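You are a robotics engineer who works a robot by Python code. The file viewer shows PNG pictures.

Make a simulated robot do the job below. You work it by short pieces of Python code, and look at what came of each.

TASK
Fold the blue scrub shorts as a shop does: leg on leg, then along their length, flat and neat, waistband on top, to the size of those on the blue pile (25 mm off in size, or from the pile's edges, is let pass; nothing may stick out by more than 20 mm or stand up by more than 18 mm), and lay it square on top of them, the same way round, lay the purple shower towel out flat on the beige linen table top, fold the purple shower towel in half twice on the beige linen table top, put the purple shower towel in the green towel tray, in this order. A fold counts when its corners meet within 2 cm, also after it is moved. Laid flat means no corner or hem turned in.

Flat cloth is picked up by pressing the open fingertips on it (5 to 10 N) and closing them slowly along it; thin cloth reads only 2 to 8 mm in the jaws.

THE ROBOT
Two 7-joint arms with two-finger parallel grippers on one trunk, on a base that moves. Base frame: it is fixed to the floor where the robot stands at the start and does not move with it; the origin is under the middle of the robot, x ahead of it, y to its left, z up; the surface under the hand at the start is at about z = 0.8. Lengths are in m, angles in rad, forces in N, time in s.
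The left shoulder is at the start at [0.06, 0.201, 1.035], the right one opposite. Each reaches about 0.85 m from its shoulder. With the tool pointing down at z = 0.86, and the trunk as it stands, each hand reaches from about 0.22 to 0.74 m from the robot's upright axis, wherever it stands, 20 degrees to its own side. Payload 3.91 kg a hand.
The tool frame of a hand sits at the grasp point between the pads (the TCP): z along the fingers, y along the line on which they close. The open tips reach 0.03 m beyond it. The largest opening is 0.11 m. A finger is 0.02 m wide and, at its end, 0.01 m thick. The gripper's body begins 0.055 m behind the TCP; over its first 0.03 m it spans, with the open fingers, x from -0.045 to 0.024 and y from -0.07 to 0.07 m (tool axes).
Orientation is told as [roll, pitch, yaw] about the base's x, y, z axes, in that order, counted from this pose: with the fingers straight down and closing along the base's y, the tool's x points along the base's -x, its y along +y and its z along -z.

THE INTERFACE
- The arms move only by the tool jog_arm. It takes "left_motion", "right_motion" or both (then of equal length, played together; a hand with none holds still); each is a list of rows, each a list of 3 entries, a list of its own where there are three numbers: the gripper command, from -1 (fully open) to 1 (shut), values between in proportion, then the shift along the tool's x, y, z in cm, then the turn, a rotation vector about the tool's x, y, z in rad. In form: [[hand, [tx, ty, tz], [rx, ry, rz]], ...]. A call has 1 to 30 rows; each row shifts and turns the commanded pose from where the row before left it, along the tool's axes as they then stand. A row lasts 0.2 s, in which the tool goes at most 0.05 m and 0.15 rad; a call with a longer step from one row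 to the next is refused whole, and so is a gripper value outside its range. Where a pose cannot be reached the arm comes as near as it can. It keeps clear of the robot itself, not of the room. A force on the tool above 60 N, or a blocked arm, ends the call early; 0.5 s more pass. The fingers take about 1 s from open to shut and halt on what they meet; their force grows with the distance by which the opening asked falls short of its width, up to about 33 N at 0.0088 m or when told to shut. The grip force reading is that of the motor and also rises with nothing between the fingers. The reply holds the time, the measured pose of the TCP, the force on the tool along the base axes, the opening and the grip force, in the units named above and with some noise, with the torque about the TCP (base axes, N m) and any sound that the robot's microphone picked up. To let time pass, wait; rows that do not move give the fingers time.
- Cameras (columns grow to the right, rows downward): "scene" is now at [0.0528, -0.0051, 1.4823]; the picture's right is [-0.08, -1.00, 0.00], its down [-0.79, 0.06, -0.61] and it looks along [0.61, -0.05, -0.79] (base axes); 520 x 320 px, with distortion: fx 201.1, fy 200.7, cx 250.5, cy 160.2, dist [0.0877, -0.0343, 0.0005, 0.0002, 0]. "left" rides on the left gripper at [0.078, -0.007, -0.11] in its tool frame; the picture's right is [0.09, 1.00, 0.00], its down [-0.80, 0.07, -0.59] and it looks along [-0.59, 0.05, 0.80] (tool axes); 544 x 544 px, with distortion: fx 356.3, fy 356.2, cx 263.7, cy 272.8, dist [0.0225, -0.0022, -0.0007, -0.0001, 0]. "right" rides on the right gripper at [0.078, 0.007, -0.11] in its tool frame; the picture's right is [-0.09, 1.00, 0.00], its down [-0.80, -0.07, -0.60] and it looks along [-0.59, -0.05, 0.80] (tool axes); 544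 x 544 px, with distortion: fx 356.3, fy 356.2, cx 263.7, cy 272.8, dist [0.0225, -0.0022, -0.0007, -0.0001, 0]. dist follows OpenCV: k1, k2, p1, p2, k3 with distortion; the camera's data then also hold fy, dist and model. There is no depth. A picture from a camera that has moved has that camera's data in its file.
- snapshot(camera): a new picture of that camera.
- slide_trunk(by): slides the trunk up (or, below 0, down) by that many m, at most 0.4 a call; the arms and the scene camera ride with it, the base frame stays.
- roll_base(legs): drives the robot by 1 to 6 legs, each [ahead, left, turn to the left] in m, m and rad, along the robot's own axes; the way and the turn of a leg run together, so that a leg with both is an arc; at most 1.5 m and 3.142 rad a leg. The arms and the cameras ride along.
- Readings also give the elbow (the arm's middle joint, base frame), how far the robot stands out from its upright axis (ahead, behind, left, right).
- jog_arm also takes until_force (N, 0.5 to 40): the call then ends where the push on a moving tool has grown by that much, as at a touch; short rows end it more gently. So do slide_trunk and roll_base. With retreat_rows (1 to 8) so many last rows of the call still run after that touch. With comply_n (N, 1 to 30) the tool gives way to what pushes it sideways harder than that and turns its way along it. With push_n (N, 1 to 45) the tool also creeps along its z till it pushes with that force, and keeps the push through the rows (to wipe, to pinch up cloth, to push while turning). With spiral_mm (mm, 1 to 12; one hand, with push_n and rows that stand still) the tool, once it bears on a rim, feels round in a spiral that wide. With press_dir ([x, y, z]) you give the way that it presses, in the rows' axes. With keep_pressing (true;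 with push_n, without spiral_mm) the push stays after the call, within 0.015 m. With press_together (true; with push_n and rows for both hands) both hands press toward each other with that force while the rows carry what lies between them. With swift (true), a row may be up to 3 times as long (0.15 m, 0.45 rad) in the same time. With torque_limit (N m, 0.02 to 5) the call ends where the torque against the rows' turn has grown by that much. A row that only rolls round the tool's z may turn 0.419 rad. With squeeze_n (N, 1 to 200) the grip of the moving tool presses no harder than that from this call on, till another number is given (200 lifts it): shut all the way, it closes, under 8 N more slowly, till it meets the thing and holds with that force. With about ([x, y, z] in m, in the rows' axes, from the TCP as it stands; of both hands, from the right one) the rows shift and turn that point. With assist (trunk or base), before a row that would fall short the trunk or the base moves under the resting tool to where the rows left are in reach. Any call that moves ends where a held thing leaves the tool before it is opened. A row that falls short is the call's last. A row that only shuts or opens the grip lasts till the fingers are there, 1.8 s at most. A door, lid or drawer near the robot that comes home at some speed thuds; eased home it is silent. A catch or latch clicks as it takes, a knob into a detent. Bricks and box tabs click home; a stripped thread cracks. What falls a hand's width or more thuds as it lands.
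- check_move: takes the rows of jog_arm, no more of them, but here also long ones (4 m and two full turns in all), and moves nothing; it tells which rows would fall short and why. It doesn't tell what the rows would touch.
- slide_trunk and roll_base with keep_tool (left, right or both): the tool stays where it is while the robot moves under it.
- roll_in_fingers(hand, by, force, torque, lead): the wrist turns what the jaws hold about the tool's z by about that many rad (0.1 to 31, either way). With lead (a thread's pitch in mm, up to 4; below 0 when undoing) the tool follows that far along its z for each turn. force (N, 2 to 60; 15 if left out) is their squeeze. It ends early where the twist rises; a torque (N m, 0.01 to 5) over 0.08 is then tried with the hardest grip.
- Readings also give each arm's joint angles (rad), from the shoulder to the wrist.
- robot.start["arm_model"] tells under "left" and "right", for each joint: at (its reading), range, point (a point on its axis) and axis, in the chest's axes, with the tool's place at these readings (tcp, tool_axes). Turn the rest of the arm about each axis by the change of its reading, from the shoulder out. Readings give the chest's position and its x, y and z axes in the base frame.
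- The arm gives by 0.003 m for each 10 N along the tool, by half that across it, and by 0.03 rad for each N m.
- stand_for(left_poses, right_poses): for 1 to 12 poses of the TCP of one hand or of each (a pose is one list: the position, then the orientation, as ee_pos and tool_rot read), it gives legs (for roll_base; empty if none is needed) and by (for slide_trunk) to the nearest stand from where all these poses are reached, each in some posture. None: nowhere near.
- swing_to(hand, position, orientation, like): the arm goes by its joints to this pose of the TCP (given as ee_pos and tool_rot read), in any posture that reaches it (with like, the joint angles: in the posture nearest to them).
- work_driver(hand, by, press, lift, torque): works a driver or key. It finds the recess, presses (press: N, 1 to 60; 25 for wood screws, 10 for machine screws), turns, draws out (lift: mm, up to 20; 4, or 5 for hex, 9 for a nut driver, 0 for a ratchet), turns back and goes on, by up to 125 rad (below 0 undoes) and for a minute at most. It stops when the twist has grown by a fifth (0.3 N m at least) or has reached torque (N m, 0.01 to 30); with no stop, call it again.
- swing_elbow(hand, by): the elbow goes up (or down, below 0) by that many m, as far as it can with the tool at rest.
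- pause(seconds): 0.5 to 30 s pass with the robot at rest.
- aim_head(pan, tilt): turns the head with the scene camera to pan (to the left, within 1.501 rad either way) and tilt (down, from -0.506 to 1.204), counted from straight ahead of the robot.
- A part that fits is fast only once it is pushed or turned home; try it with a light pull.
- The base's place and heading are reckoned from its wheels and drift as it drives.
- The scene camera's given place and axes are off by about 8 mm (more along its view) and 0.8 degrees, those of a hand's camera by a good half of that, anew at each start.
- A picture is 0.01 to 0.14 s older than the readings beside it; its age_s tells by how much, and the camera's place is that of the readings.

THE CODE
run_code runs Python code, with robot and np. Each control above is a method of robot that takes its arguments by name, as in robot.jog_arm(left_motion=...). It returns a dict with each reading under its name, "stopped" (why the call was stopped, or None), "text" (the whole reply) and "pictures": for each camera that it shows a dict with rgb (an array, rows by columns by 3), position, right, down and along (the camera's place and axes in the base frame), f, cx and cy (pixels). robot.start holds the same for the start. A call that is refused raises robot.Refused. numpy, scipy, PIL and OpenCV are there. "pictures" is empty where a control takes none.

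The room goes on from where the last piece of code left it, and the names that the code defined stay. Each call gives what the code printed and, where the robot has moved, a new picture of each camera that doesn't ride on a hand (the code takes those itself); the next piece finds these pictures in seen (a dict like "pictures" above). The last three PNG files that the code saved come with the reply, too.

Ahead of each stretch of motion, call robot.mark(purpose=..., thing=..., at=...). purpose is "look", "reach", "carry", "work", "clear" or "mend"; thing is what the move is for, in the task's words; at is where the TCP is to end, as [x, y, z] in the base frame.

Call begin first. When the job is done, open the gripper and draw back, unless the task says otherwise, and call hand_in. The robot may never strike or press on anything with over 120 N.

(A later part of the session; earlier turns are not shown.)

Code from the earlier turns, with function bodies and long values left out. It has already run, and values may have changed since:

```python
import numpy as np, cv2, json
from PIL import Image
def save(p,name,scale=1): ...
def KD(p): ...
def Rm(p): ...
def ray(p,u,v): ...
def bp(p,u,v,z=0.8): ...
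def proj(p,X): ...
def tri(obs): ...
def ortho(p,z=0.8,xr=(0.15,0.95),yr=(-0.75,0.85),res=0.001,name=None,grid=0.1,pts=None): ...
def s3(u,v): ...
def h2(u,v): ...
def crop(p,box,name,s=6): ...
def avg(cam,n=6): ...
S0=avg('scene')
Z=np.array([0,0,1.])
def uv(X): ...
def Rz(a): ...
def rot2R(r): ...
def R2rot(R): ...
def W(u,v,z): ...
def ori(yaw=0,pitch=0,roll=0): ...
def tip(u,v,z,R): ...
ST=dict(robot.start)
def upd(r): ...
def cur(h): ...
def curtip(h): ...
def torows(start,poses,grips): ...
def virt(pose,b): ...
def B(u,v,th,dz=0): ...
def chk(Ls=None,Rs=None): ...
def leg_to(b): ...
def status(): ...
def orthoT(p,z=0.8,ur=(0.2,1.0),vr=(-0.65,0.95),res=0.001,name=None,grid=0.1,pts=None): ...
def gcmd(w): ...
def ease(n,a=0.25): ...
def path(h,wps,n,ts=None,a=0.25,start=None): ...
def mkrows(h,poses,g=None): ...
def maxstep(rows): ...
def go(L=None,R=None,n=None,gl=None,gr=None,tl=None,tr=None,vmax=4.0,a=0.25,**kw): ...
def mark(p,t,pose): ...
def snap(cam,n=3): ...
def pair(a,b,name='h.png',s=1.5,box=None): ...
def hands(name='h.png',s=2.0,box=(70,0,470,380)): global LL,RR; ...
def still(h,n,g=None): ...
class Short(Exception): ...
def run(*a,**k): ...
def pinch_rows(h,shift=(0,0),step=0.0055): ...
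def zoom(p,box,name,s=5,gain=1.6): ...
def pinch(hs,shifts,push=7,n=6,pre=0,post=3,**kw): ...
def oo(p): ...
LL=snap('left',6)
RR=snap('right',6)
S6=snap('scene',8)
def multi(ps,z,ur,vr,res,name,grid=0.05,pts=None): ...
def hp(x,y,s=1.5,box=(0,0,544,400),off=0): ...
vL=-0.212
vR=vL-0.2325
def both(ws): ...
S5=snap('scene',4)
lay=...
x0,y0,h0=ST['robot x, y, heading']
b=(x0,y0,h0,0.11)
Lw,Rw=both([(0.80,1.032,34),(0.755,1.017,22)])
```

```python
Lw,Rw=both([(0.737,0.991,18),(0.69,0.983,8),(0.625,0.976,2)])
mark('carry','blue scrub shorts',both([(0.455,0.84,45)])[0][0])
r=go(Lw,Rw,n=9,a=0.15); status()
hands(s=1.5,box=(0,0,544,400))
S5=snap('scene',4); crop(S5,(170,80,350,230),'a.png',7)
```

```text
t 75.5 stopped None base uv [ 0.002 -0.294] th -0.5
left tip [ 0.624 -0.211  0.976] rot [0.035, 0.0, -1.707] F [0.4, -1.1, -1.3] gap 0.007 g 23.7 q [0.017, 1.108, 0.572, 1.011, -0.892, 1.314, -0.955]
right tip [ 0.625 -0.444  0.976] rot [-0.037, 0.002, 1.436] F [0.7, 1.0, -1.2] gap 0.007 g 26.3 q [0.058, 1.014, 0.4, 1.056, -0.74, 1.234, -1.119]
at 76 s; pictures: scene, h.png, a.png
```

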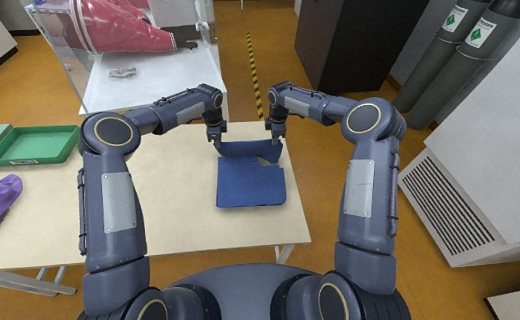

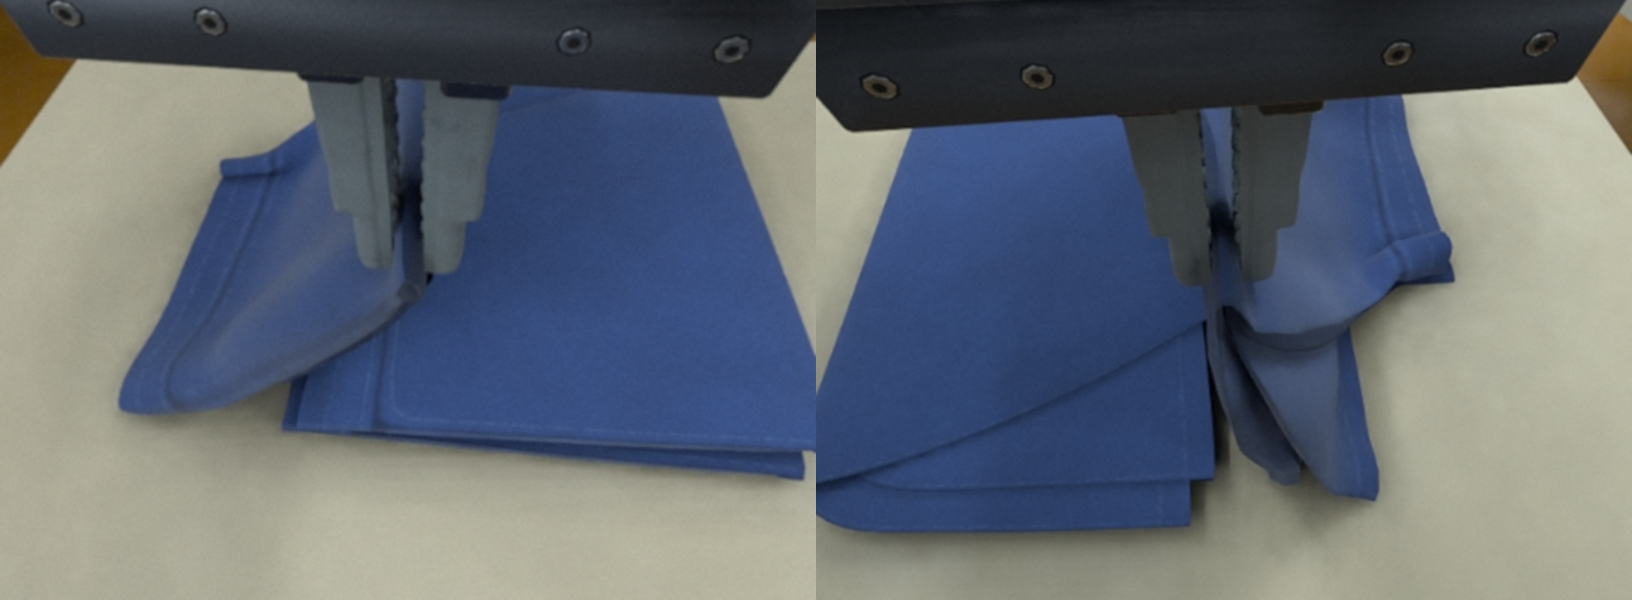

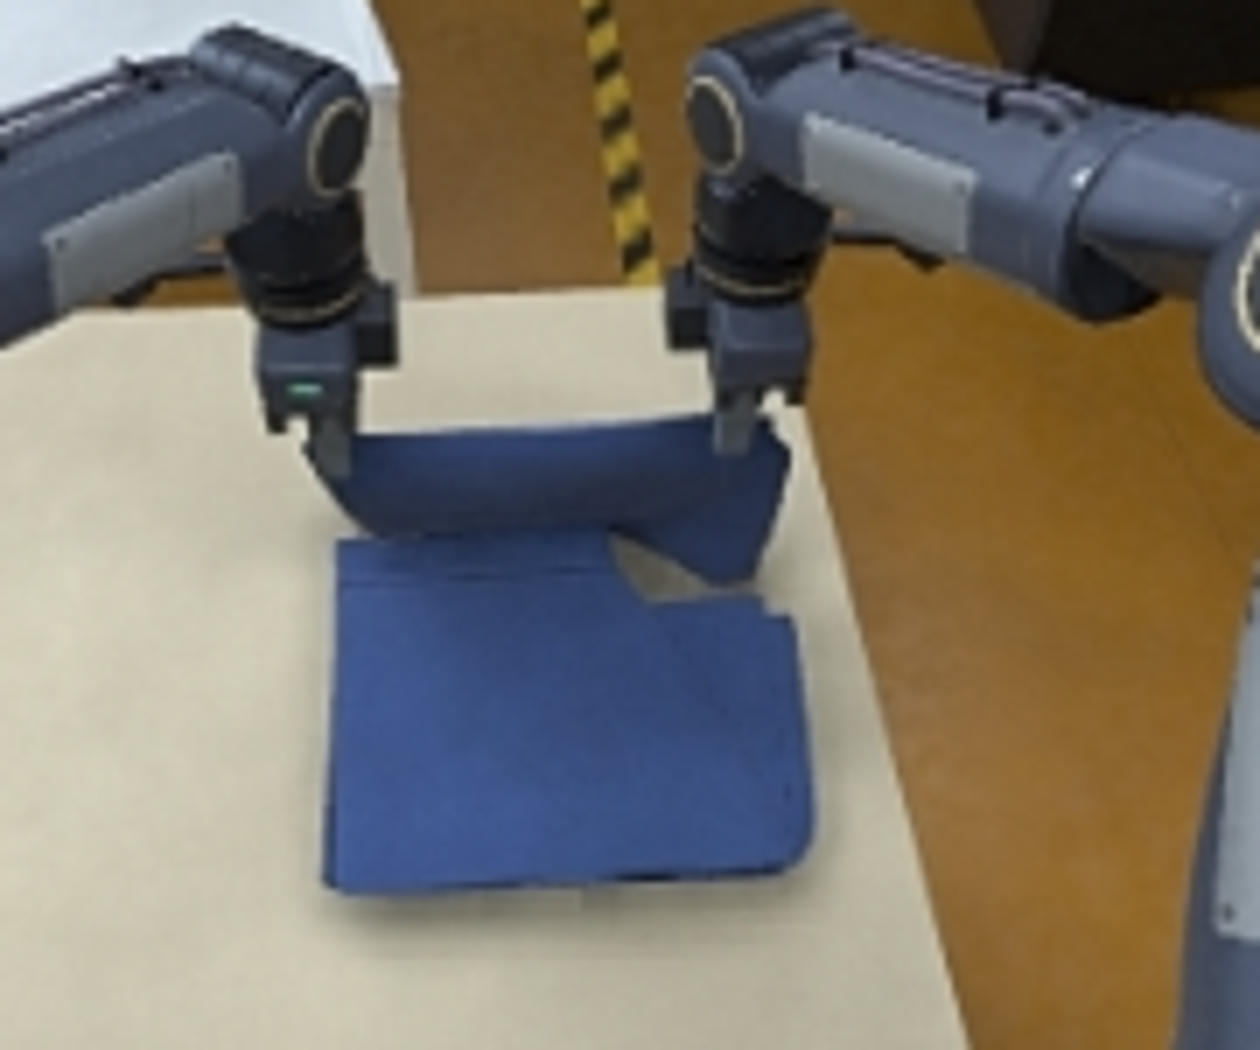

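```python
Lw,Rw=both([(0.575,0.958,5),(0.525,0.915,16)])
r=go(Lw,Rw,n=8,a=0.15); status()
hands(s=1.5,box=(0,0,544,400))
multi([LL,RR],0.825,(0.38,0.80),(-0.55,-0.15),0.0006,'a.png')
```

```text
t 78.7 stopped None base uv [ 0.002 -0.294] th -0.5
left tip [ 0.526 -0.212  0.915] rot [0.278, -0.004, -1.705] F [0.5, -0.7, -0.4] gap 0.007 g 23.6 q [0.031, 0.887, 0.412, 1.756, -1.244, 0.749, -0.365]
right tip [ 0.525 -0.445  0.915] rot [-0.272, 0.004, 1.435] F [0.6, 0.7, -0.4] gap 0.007 g 26.3 q [0.024, 0.777, 0.197, 1.801, -1.068, 0.581, -0.607]
at 79 s; pictures: scene, h.png, t.png, a.png
```

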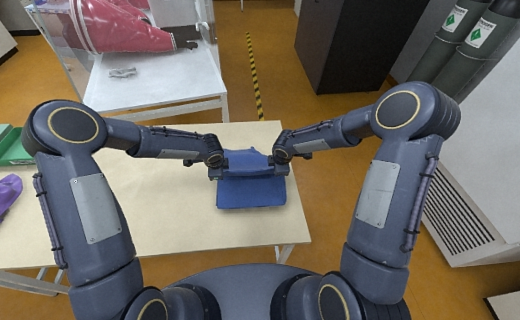

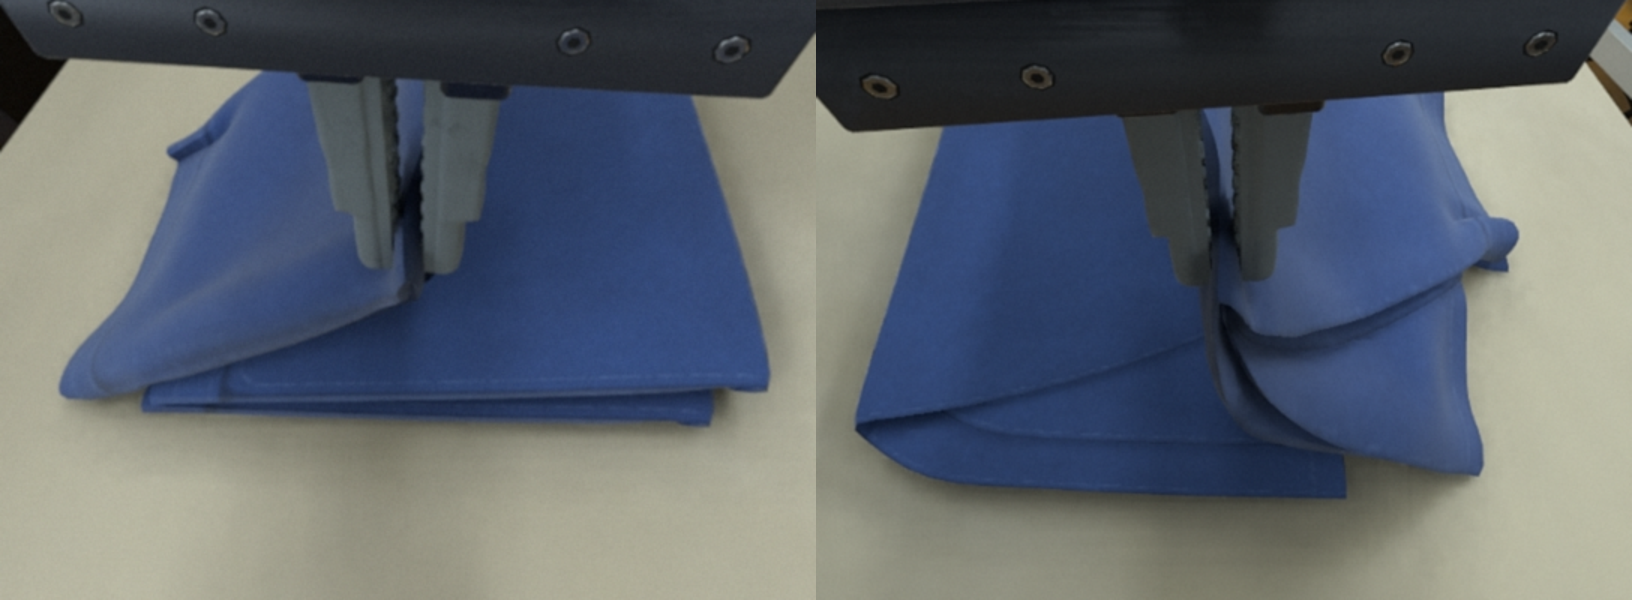

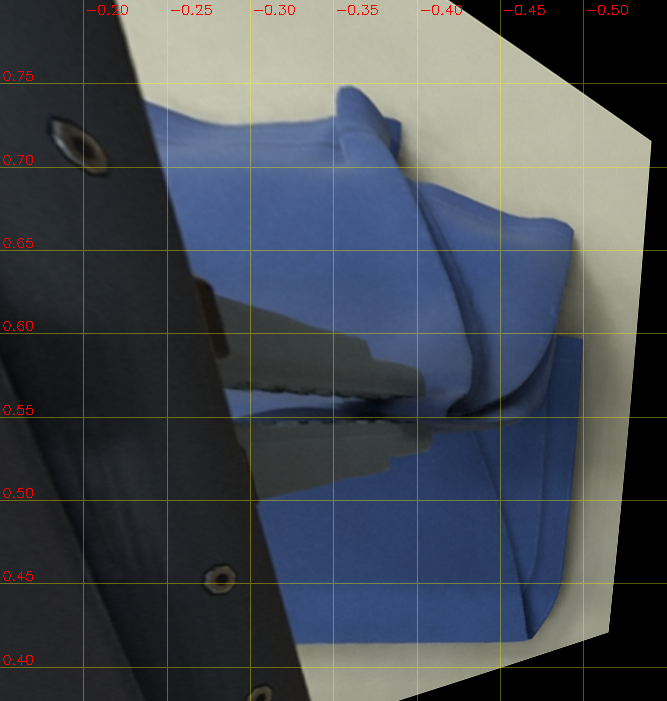

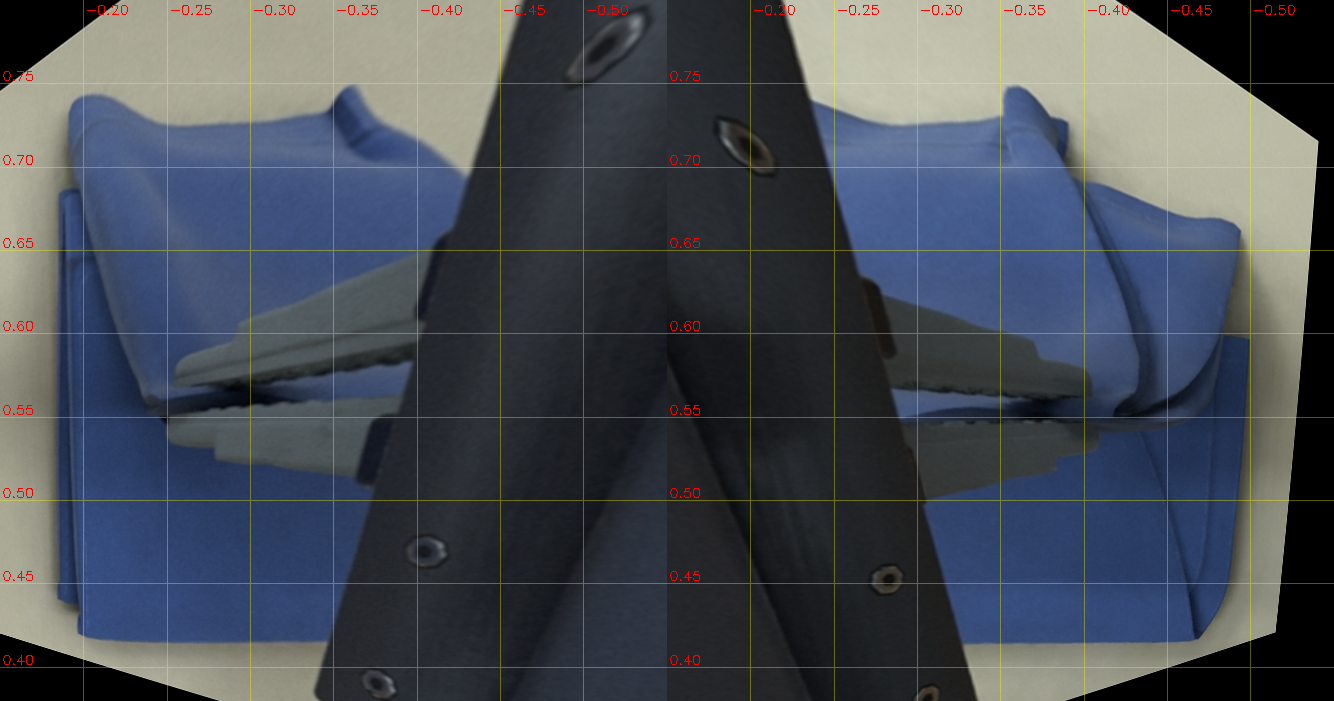

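```python
L7,R7=LL,RR
Lw,Rw=both([(0.487,0.893,24)])
r=go(Lw,Rw,n=7,a=0.2); status()
hands(s=1.5,box=(0,0,544,400))
multi([LL,RR],0.822,(0.36,0.80),(-0.55,-0.15),0.0005,'a.png',0.02)
```

```text
t 80.5 stopped None base uv [ 0.002 -0.294] th -0.5
left tip [ 0.487 -0.212  0.893] rot [0.415, 0.0, -1.703] F [1.2, -0.2, -0.3] gap 0.007 g 23.2 q [-0.077, 0.866, 0.265, 1.997, -1.705, 0.614, 0.19]
right tip [ 0.487 -0.445  0.893] rot [-0.421, -0.005, 1.436] F [1.2, 0.6, -0.8] gap 0.0068 g 25.9 q [-0.169, 0.757, -0.077, 2.058, -1.805, 0.318, 0.225]
at 81 s; pictures: scene, h.png, t.png, a.png
```

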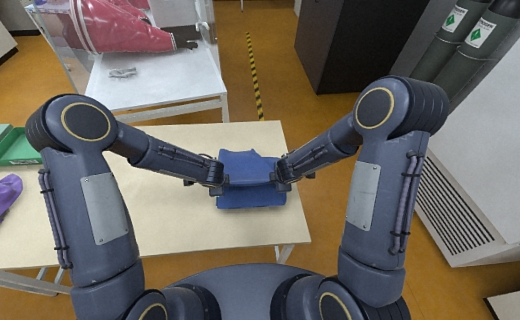

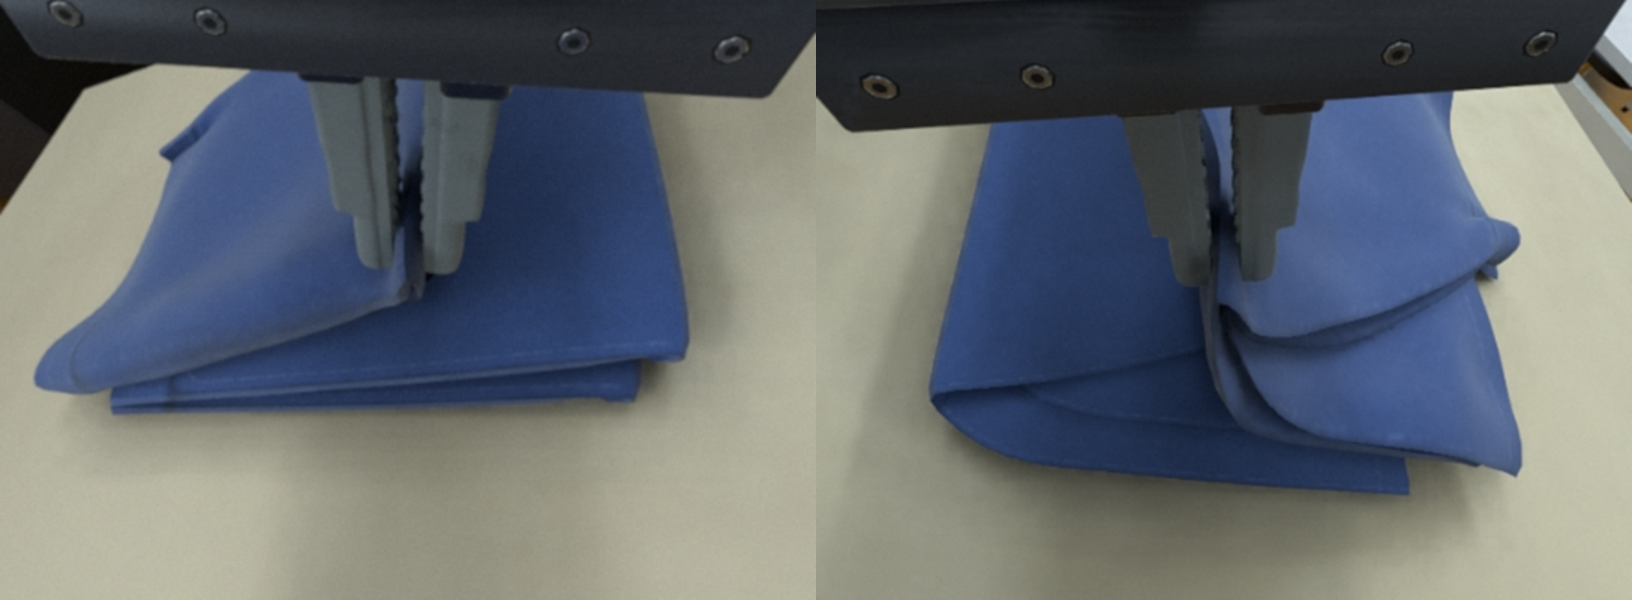

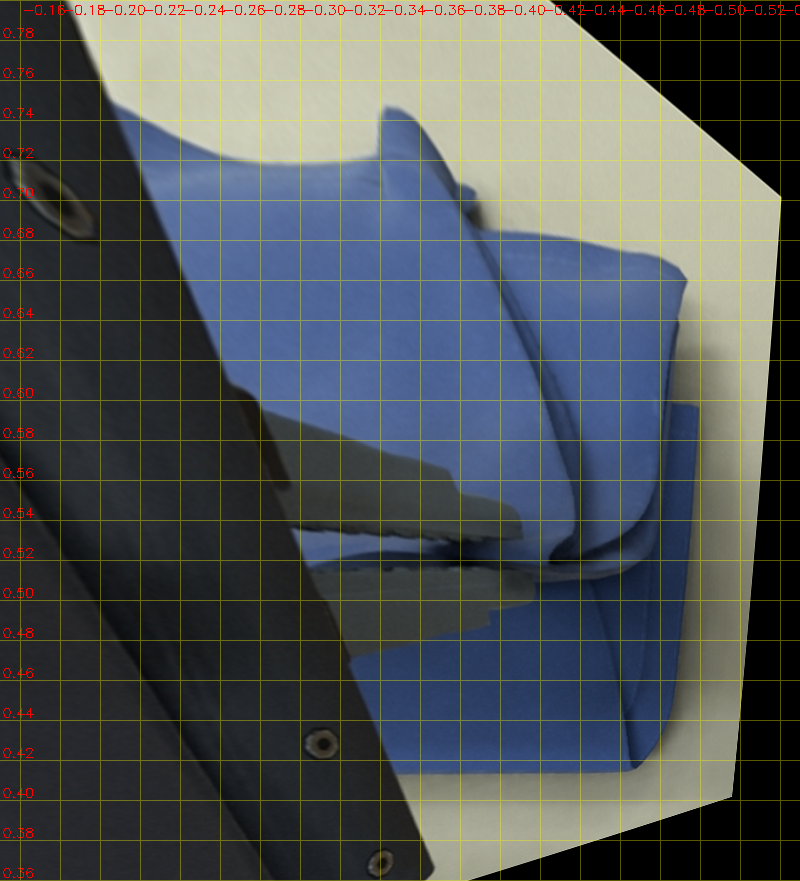

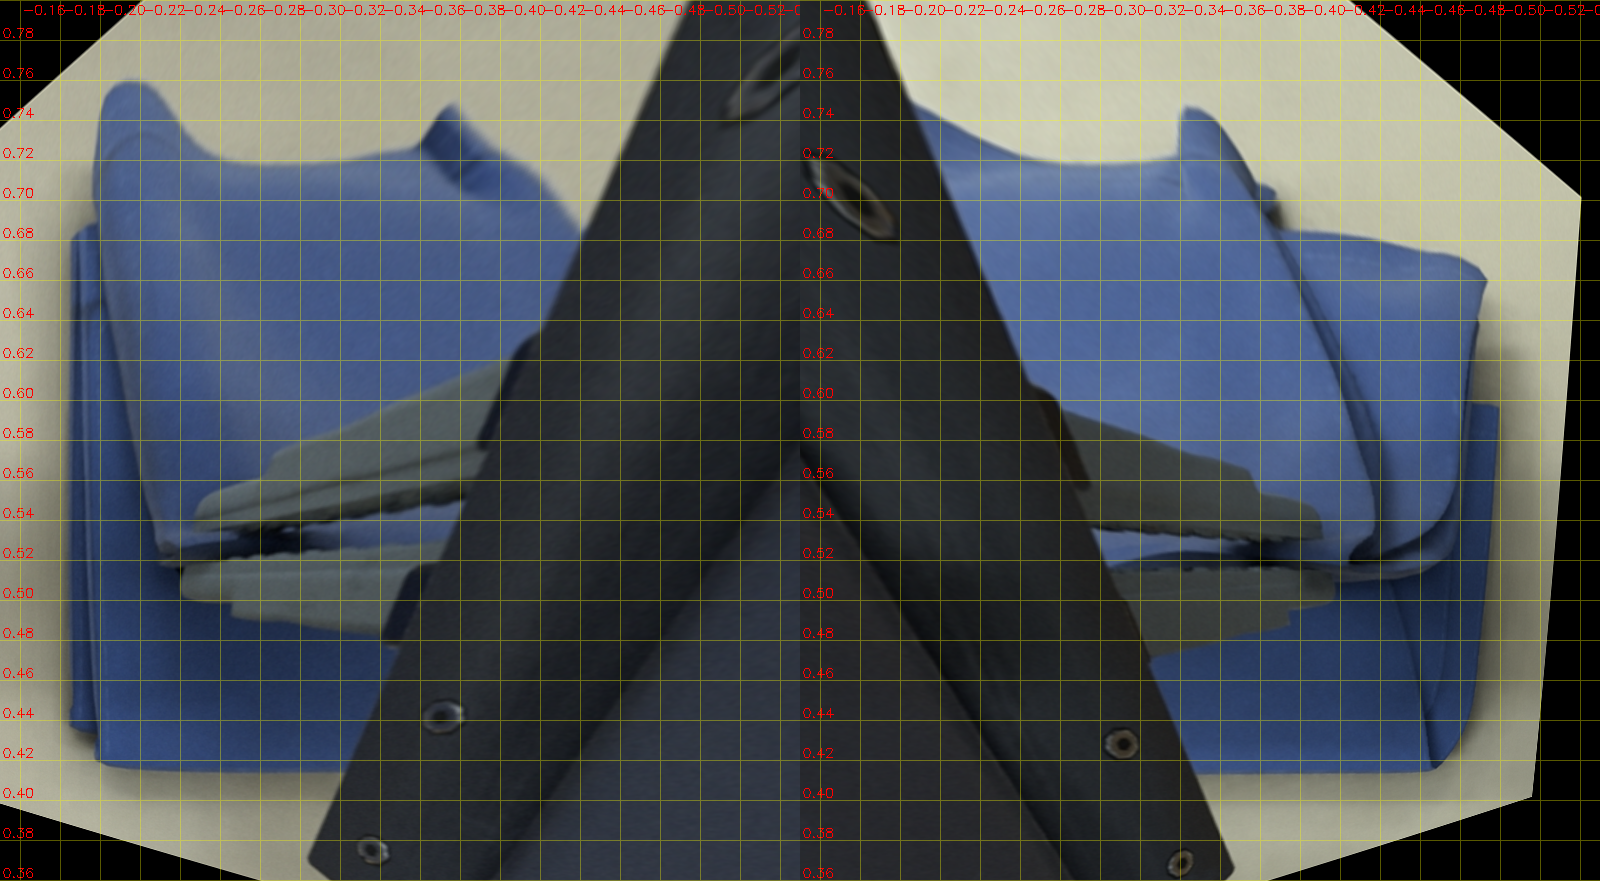

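```python
Lw,Rw=both([(0.452,0.872,33),(0.433,0.843,42)])
mark('carry','blue scrub shorts',Lw[-1])
r=go(Lw,Rw,n=9,a=0.2); status()
hands(s=1.5,box=(0,0,544,400))
S5=snap('scene',6)
multi([S5,LL,RR],0.826,(0.36,0.76),(-0.53,-0.15),0.0007,'a.png',0.05)
```

```text
t 82.9 stopped None base uv [ 0.002 -0.294] th -0.5
left tip [ 0.433 -0.212  0.844] rot [0.737, -0.002, -1.705] F [1.6, 0.0, 4.9] gap 0.007 g 23.7 q [-0.051, 1.161, 0.251, 2.272, -2.562, 1.161, 1.019]
right tip [ 0.433 -0.444  0.844] rot [-0.738, 0.0, 1.442] F [2.5, 0.1, 3.3] gap 0.007 g 25.8 q [0.155, 1.065, 0.169, 2.344, -2.801, 1.094, 0.998]
at 83 s; pictures: scene, h.png, t.png, a.png
```

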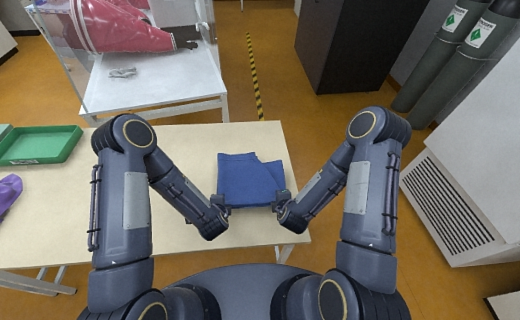

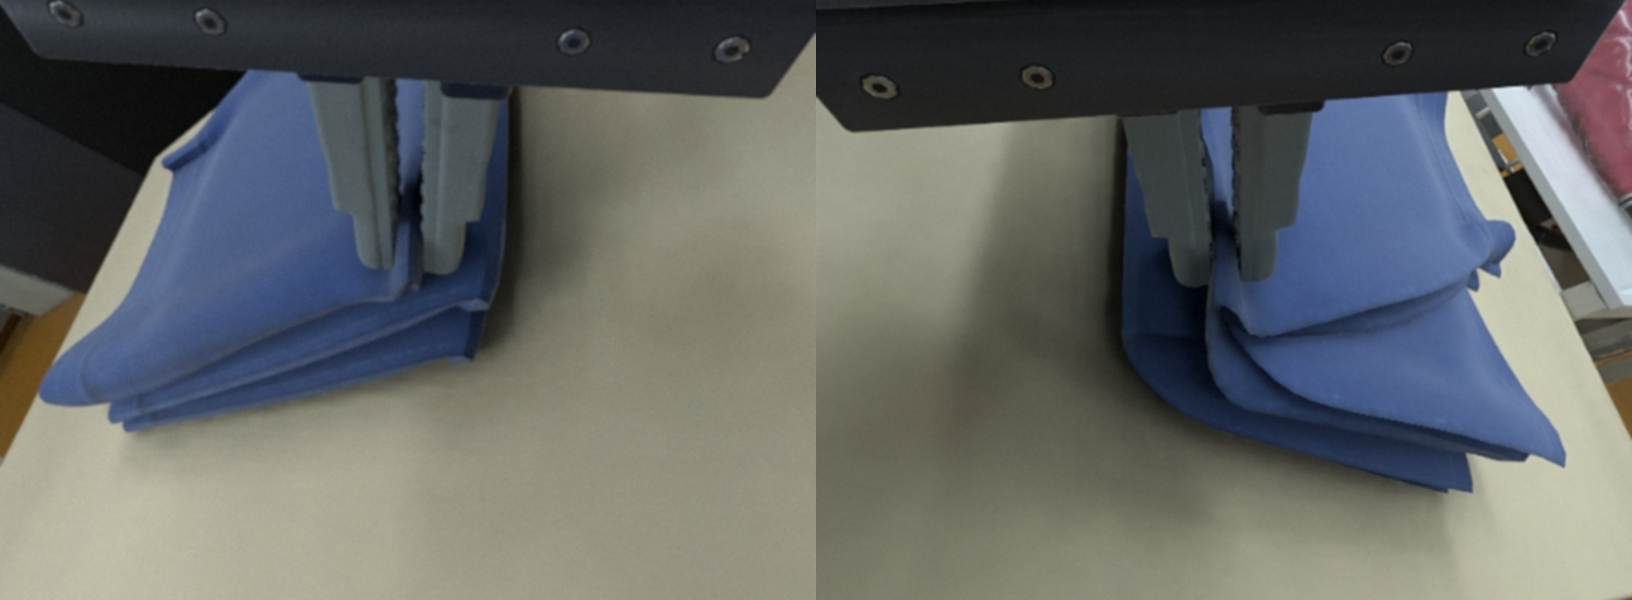

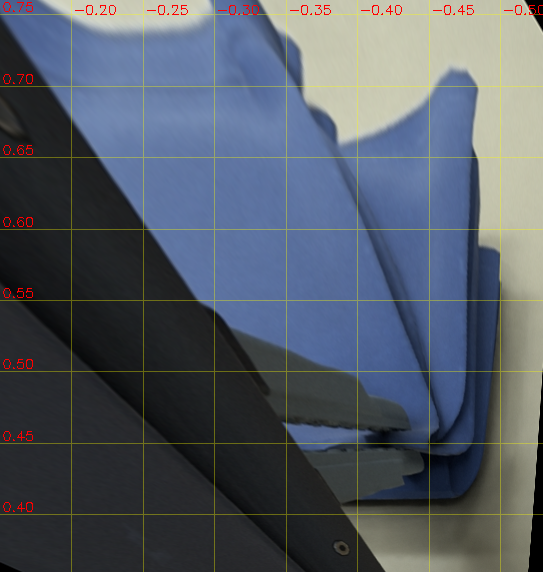

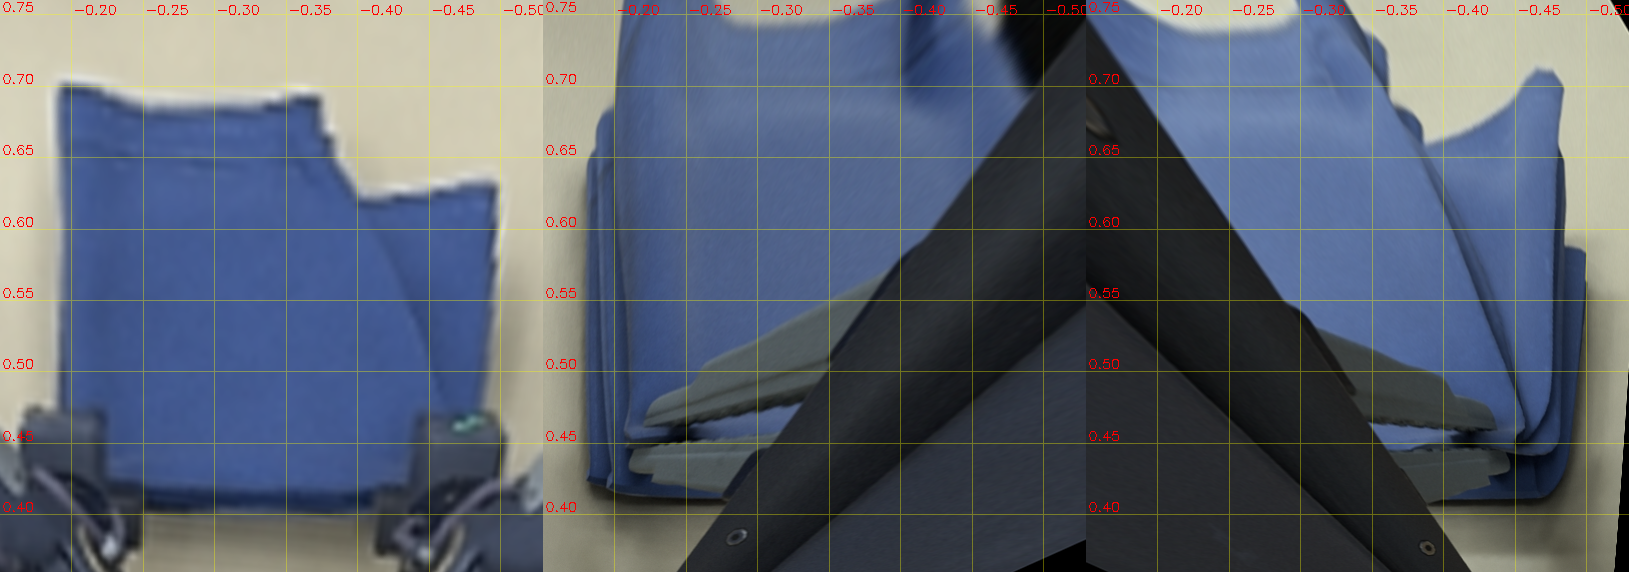

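```python
L9,R9=snap('left',6),snap('right',6)
zoom(L7,(0,90,150,190),'a.png',8,1.8); zoom(L9,(190,130,340,230),'b.png',8,1.8)
ims=[]
for p,bx in ((L7,(400,100,520,180)),(L9,(420,90,540,170))):
    zoom(p,bx,'/tmp/t.png',7,1.8); ims.append(np.array(Image.open('/tmp/t.png')))
Image.fromarray(np.hstack(ims)).save('c.png'); zoom(L7,(0,90,150,190),'a.png',8,1.8); zoom(L9,(190,130,340,230),'b.png',8,1.8)
```

```text
at 83 s; pictures: c.png, a.png, b.png
```

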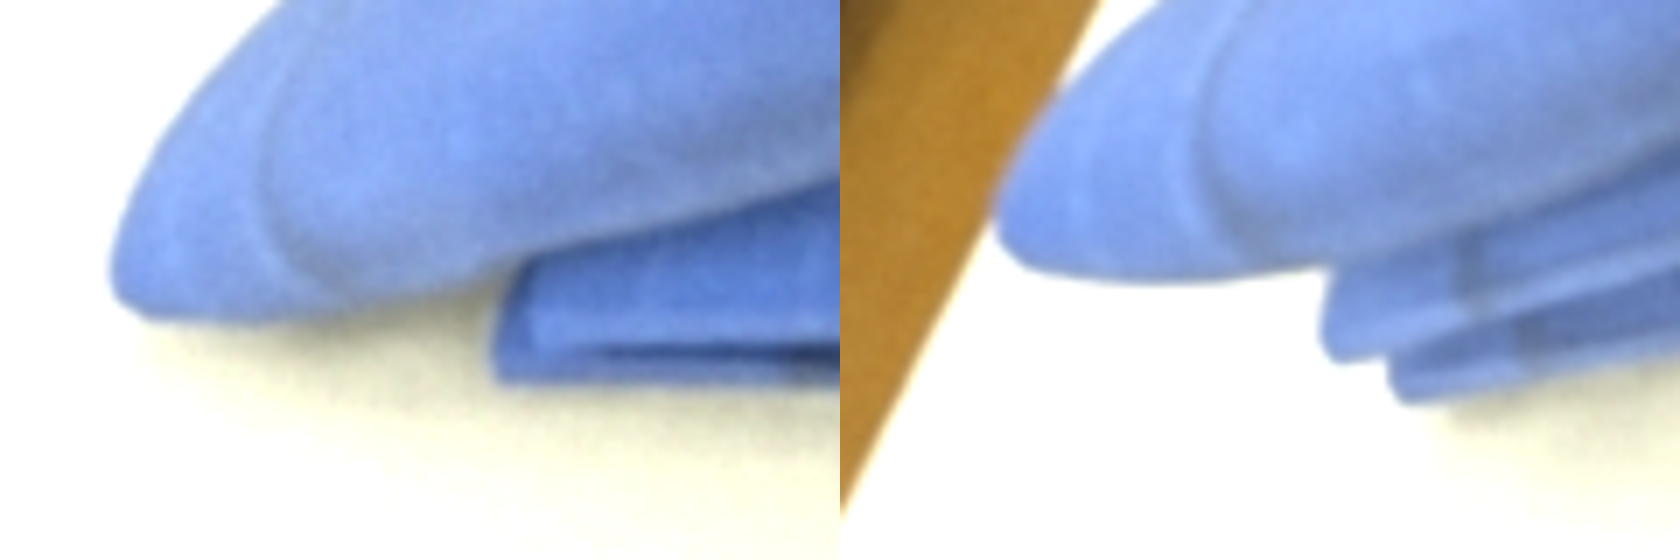

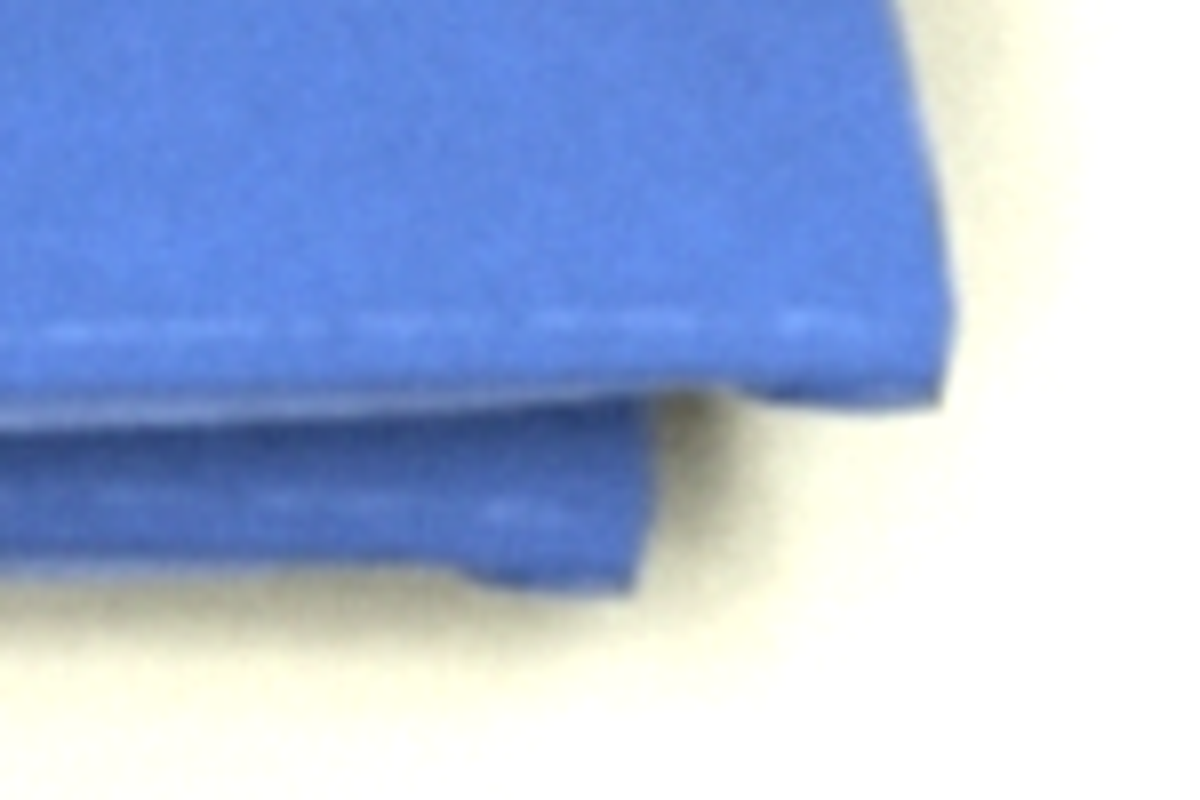

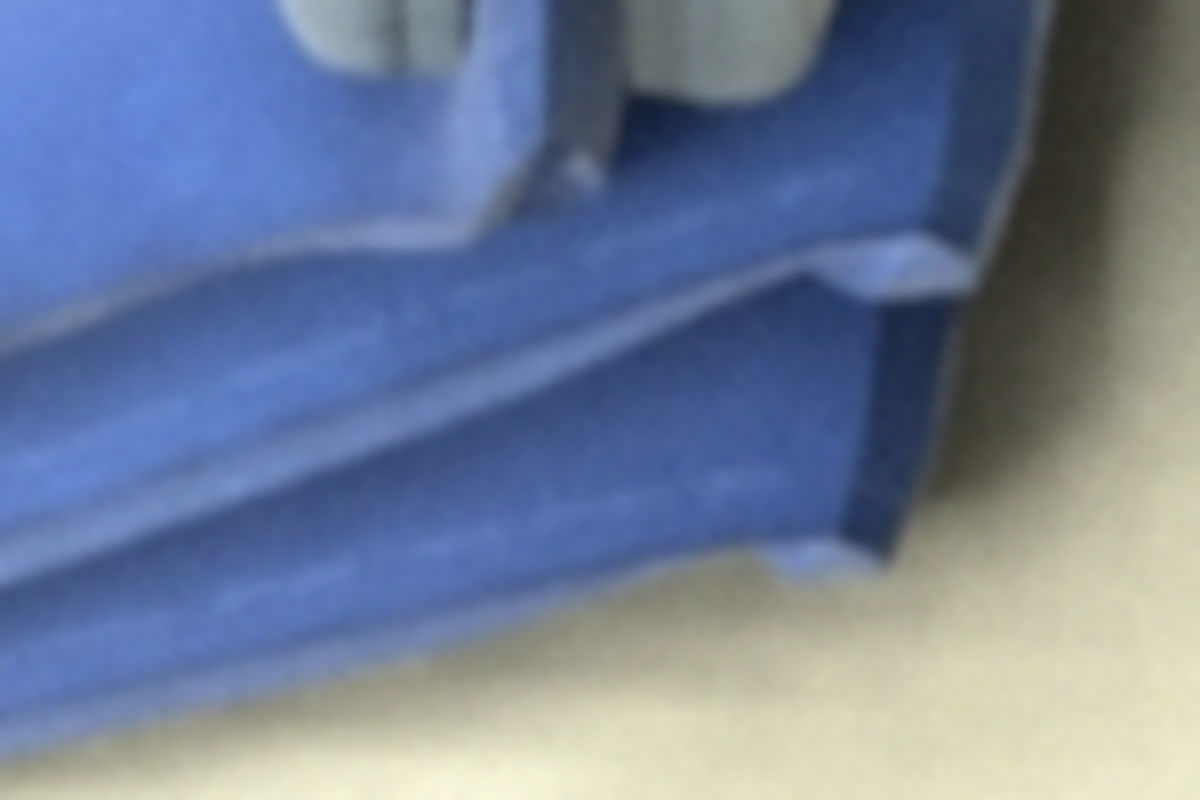

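```python
def zp(x,y,box,s,off=0): return (box[2]-1-((x-off+.5)/s-.5), box[3]-1-((y+.5)/s-.5))
b7=(0,90,150,190); b9=(190,130,340,230)
for nm,a,c in [('top near',(940,405),(975,287)),('low near',(632,593),(890,568))]:
    X,e=tri([(L7,*zp(*a,b7,8)),(L9,*zp(*c,b9,8))]); print(nm,uv(X),e)
b7=(400,100,520,180); b9=(420,90,540,170)
for nm,a,c in [('top far',(535,348),(1335,362)),('low far',(498,382),(1402,403))]:
    X,e=tri([(L7,*zp(*a,b7,7)),(L9,*zp(*c,b9,7,840))]); print(nm,uv(X),e)
multi([S0,S6,S5],0.83,(0.36,0.76),(-0.53,-0.15),0.0007,'a.png',0.05)
```

```text
top near [ 0.42  -0.196  0.824] [array([ 0.1, -1.8]), array([-0. ,  2.2])]
low near [ 0.438 -0.188  0.808] [array([ 0. , -0.8]), array([-0. ,  0.9])]
top far [ 0.684 -0.19   0.821] [array([-0.1,  0.3]), array([ 0.1, -0.3])]
low far [ 0.702 -0.19   0.806] [array([-0. ,  0.1]), array([ 0. , -0.1])]
at 83 s; pictures: t.png, a.png
```

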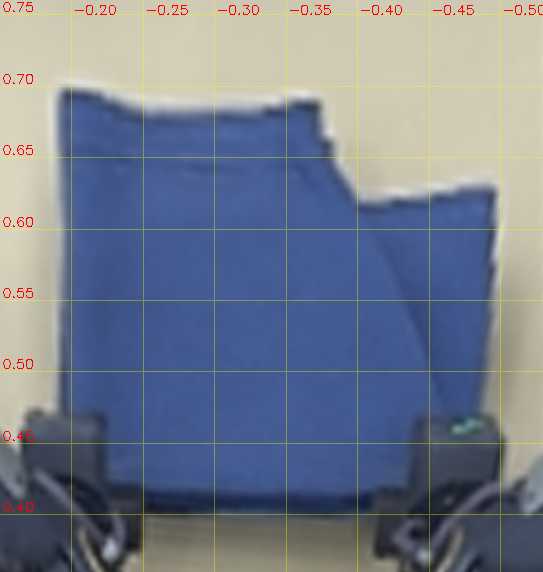

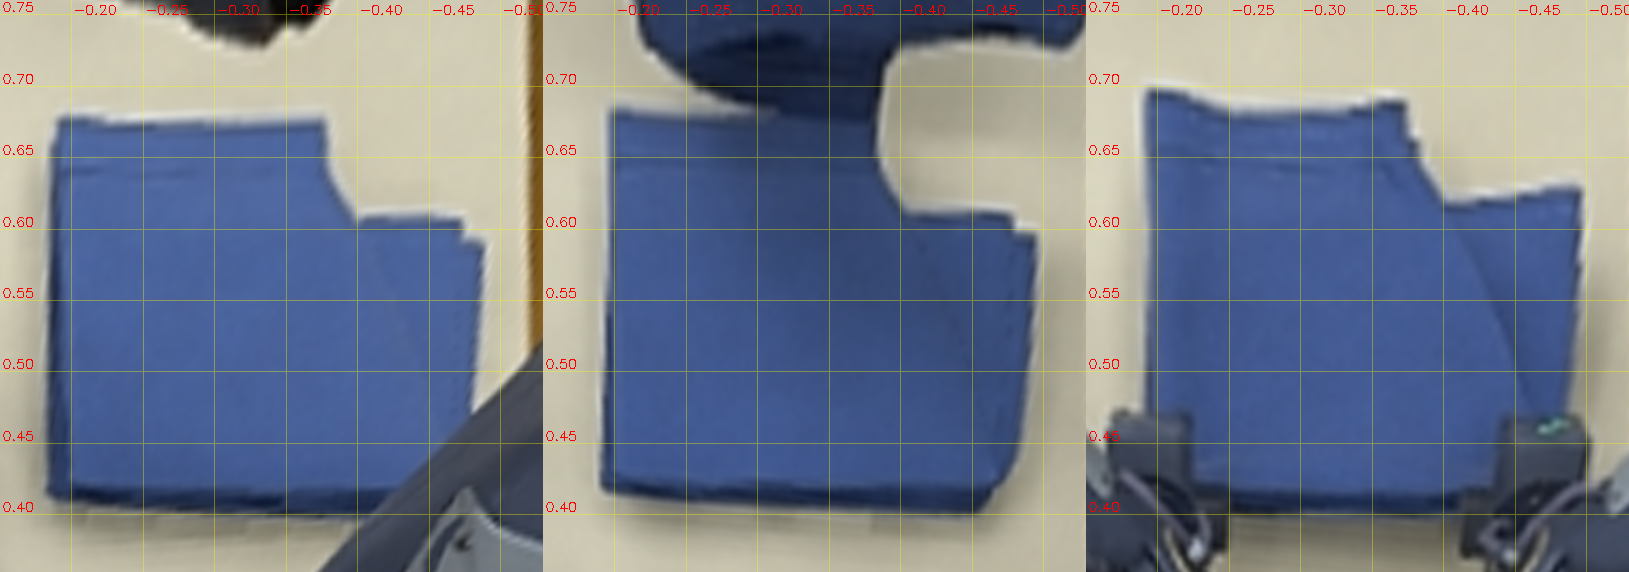

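```python
Lw,Rw=both([(0.443,0.8445,42)])
mark('mend','blue pile',Lw[-1])
r=go(Lw,Rw,n=4,a=0.2); status()
hands(s=1.5,box=(0,0,544,400))
multi([L9,LL],0.808,(0.38,0.74),(-0.26,-0.16),0.0003,'b.png',0.02)
multi([L9,LL],0.824,(0.38,0.74),(-0.26,-0.16),0.0003,'a.png',0.02)
Image.fromarray(np.hstack([np.array(Image.open('b.png')),np.array(Image.open('a.png'))])).save('c.png'); pair(LL,RR,'h.png',1.5,(0,0,544,400))
```

```text
t 84.2 stopped None base uv [ 0.002 -0.294] th -0.5
left tip [ 0.44  -0.213  0.846] rot [0.735, -0.002, -1.709] F [-3.0, 0.1, 8.5] gap 0.0068 g 23.0 q [-0.045, 1.147, 0.25, 2.253, -2.555, 1.127, 0.998]
right tip [ 0.441 -0.445  0.845] rot [-0.731, -0.002, 1.431] F [-1.7, -0.1, 5.5] gap 0.0067 g 25.1 q [0.152, 1.047, 0.175, 2.318, -2.773, 1.052, 0.984]
at 84 s; pictures: scene, a.png, c.png, h.png
```

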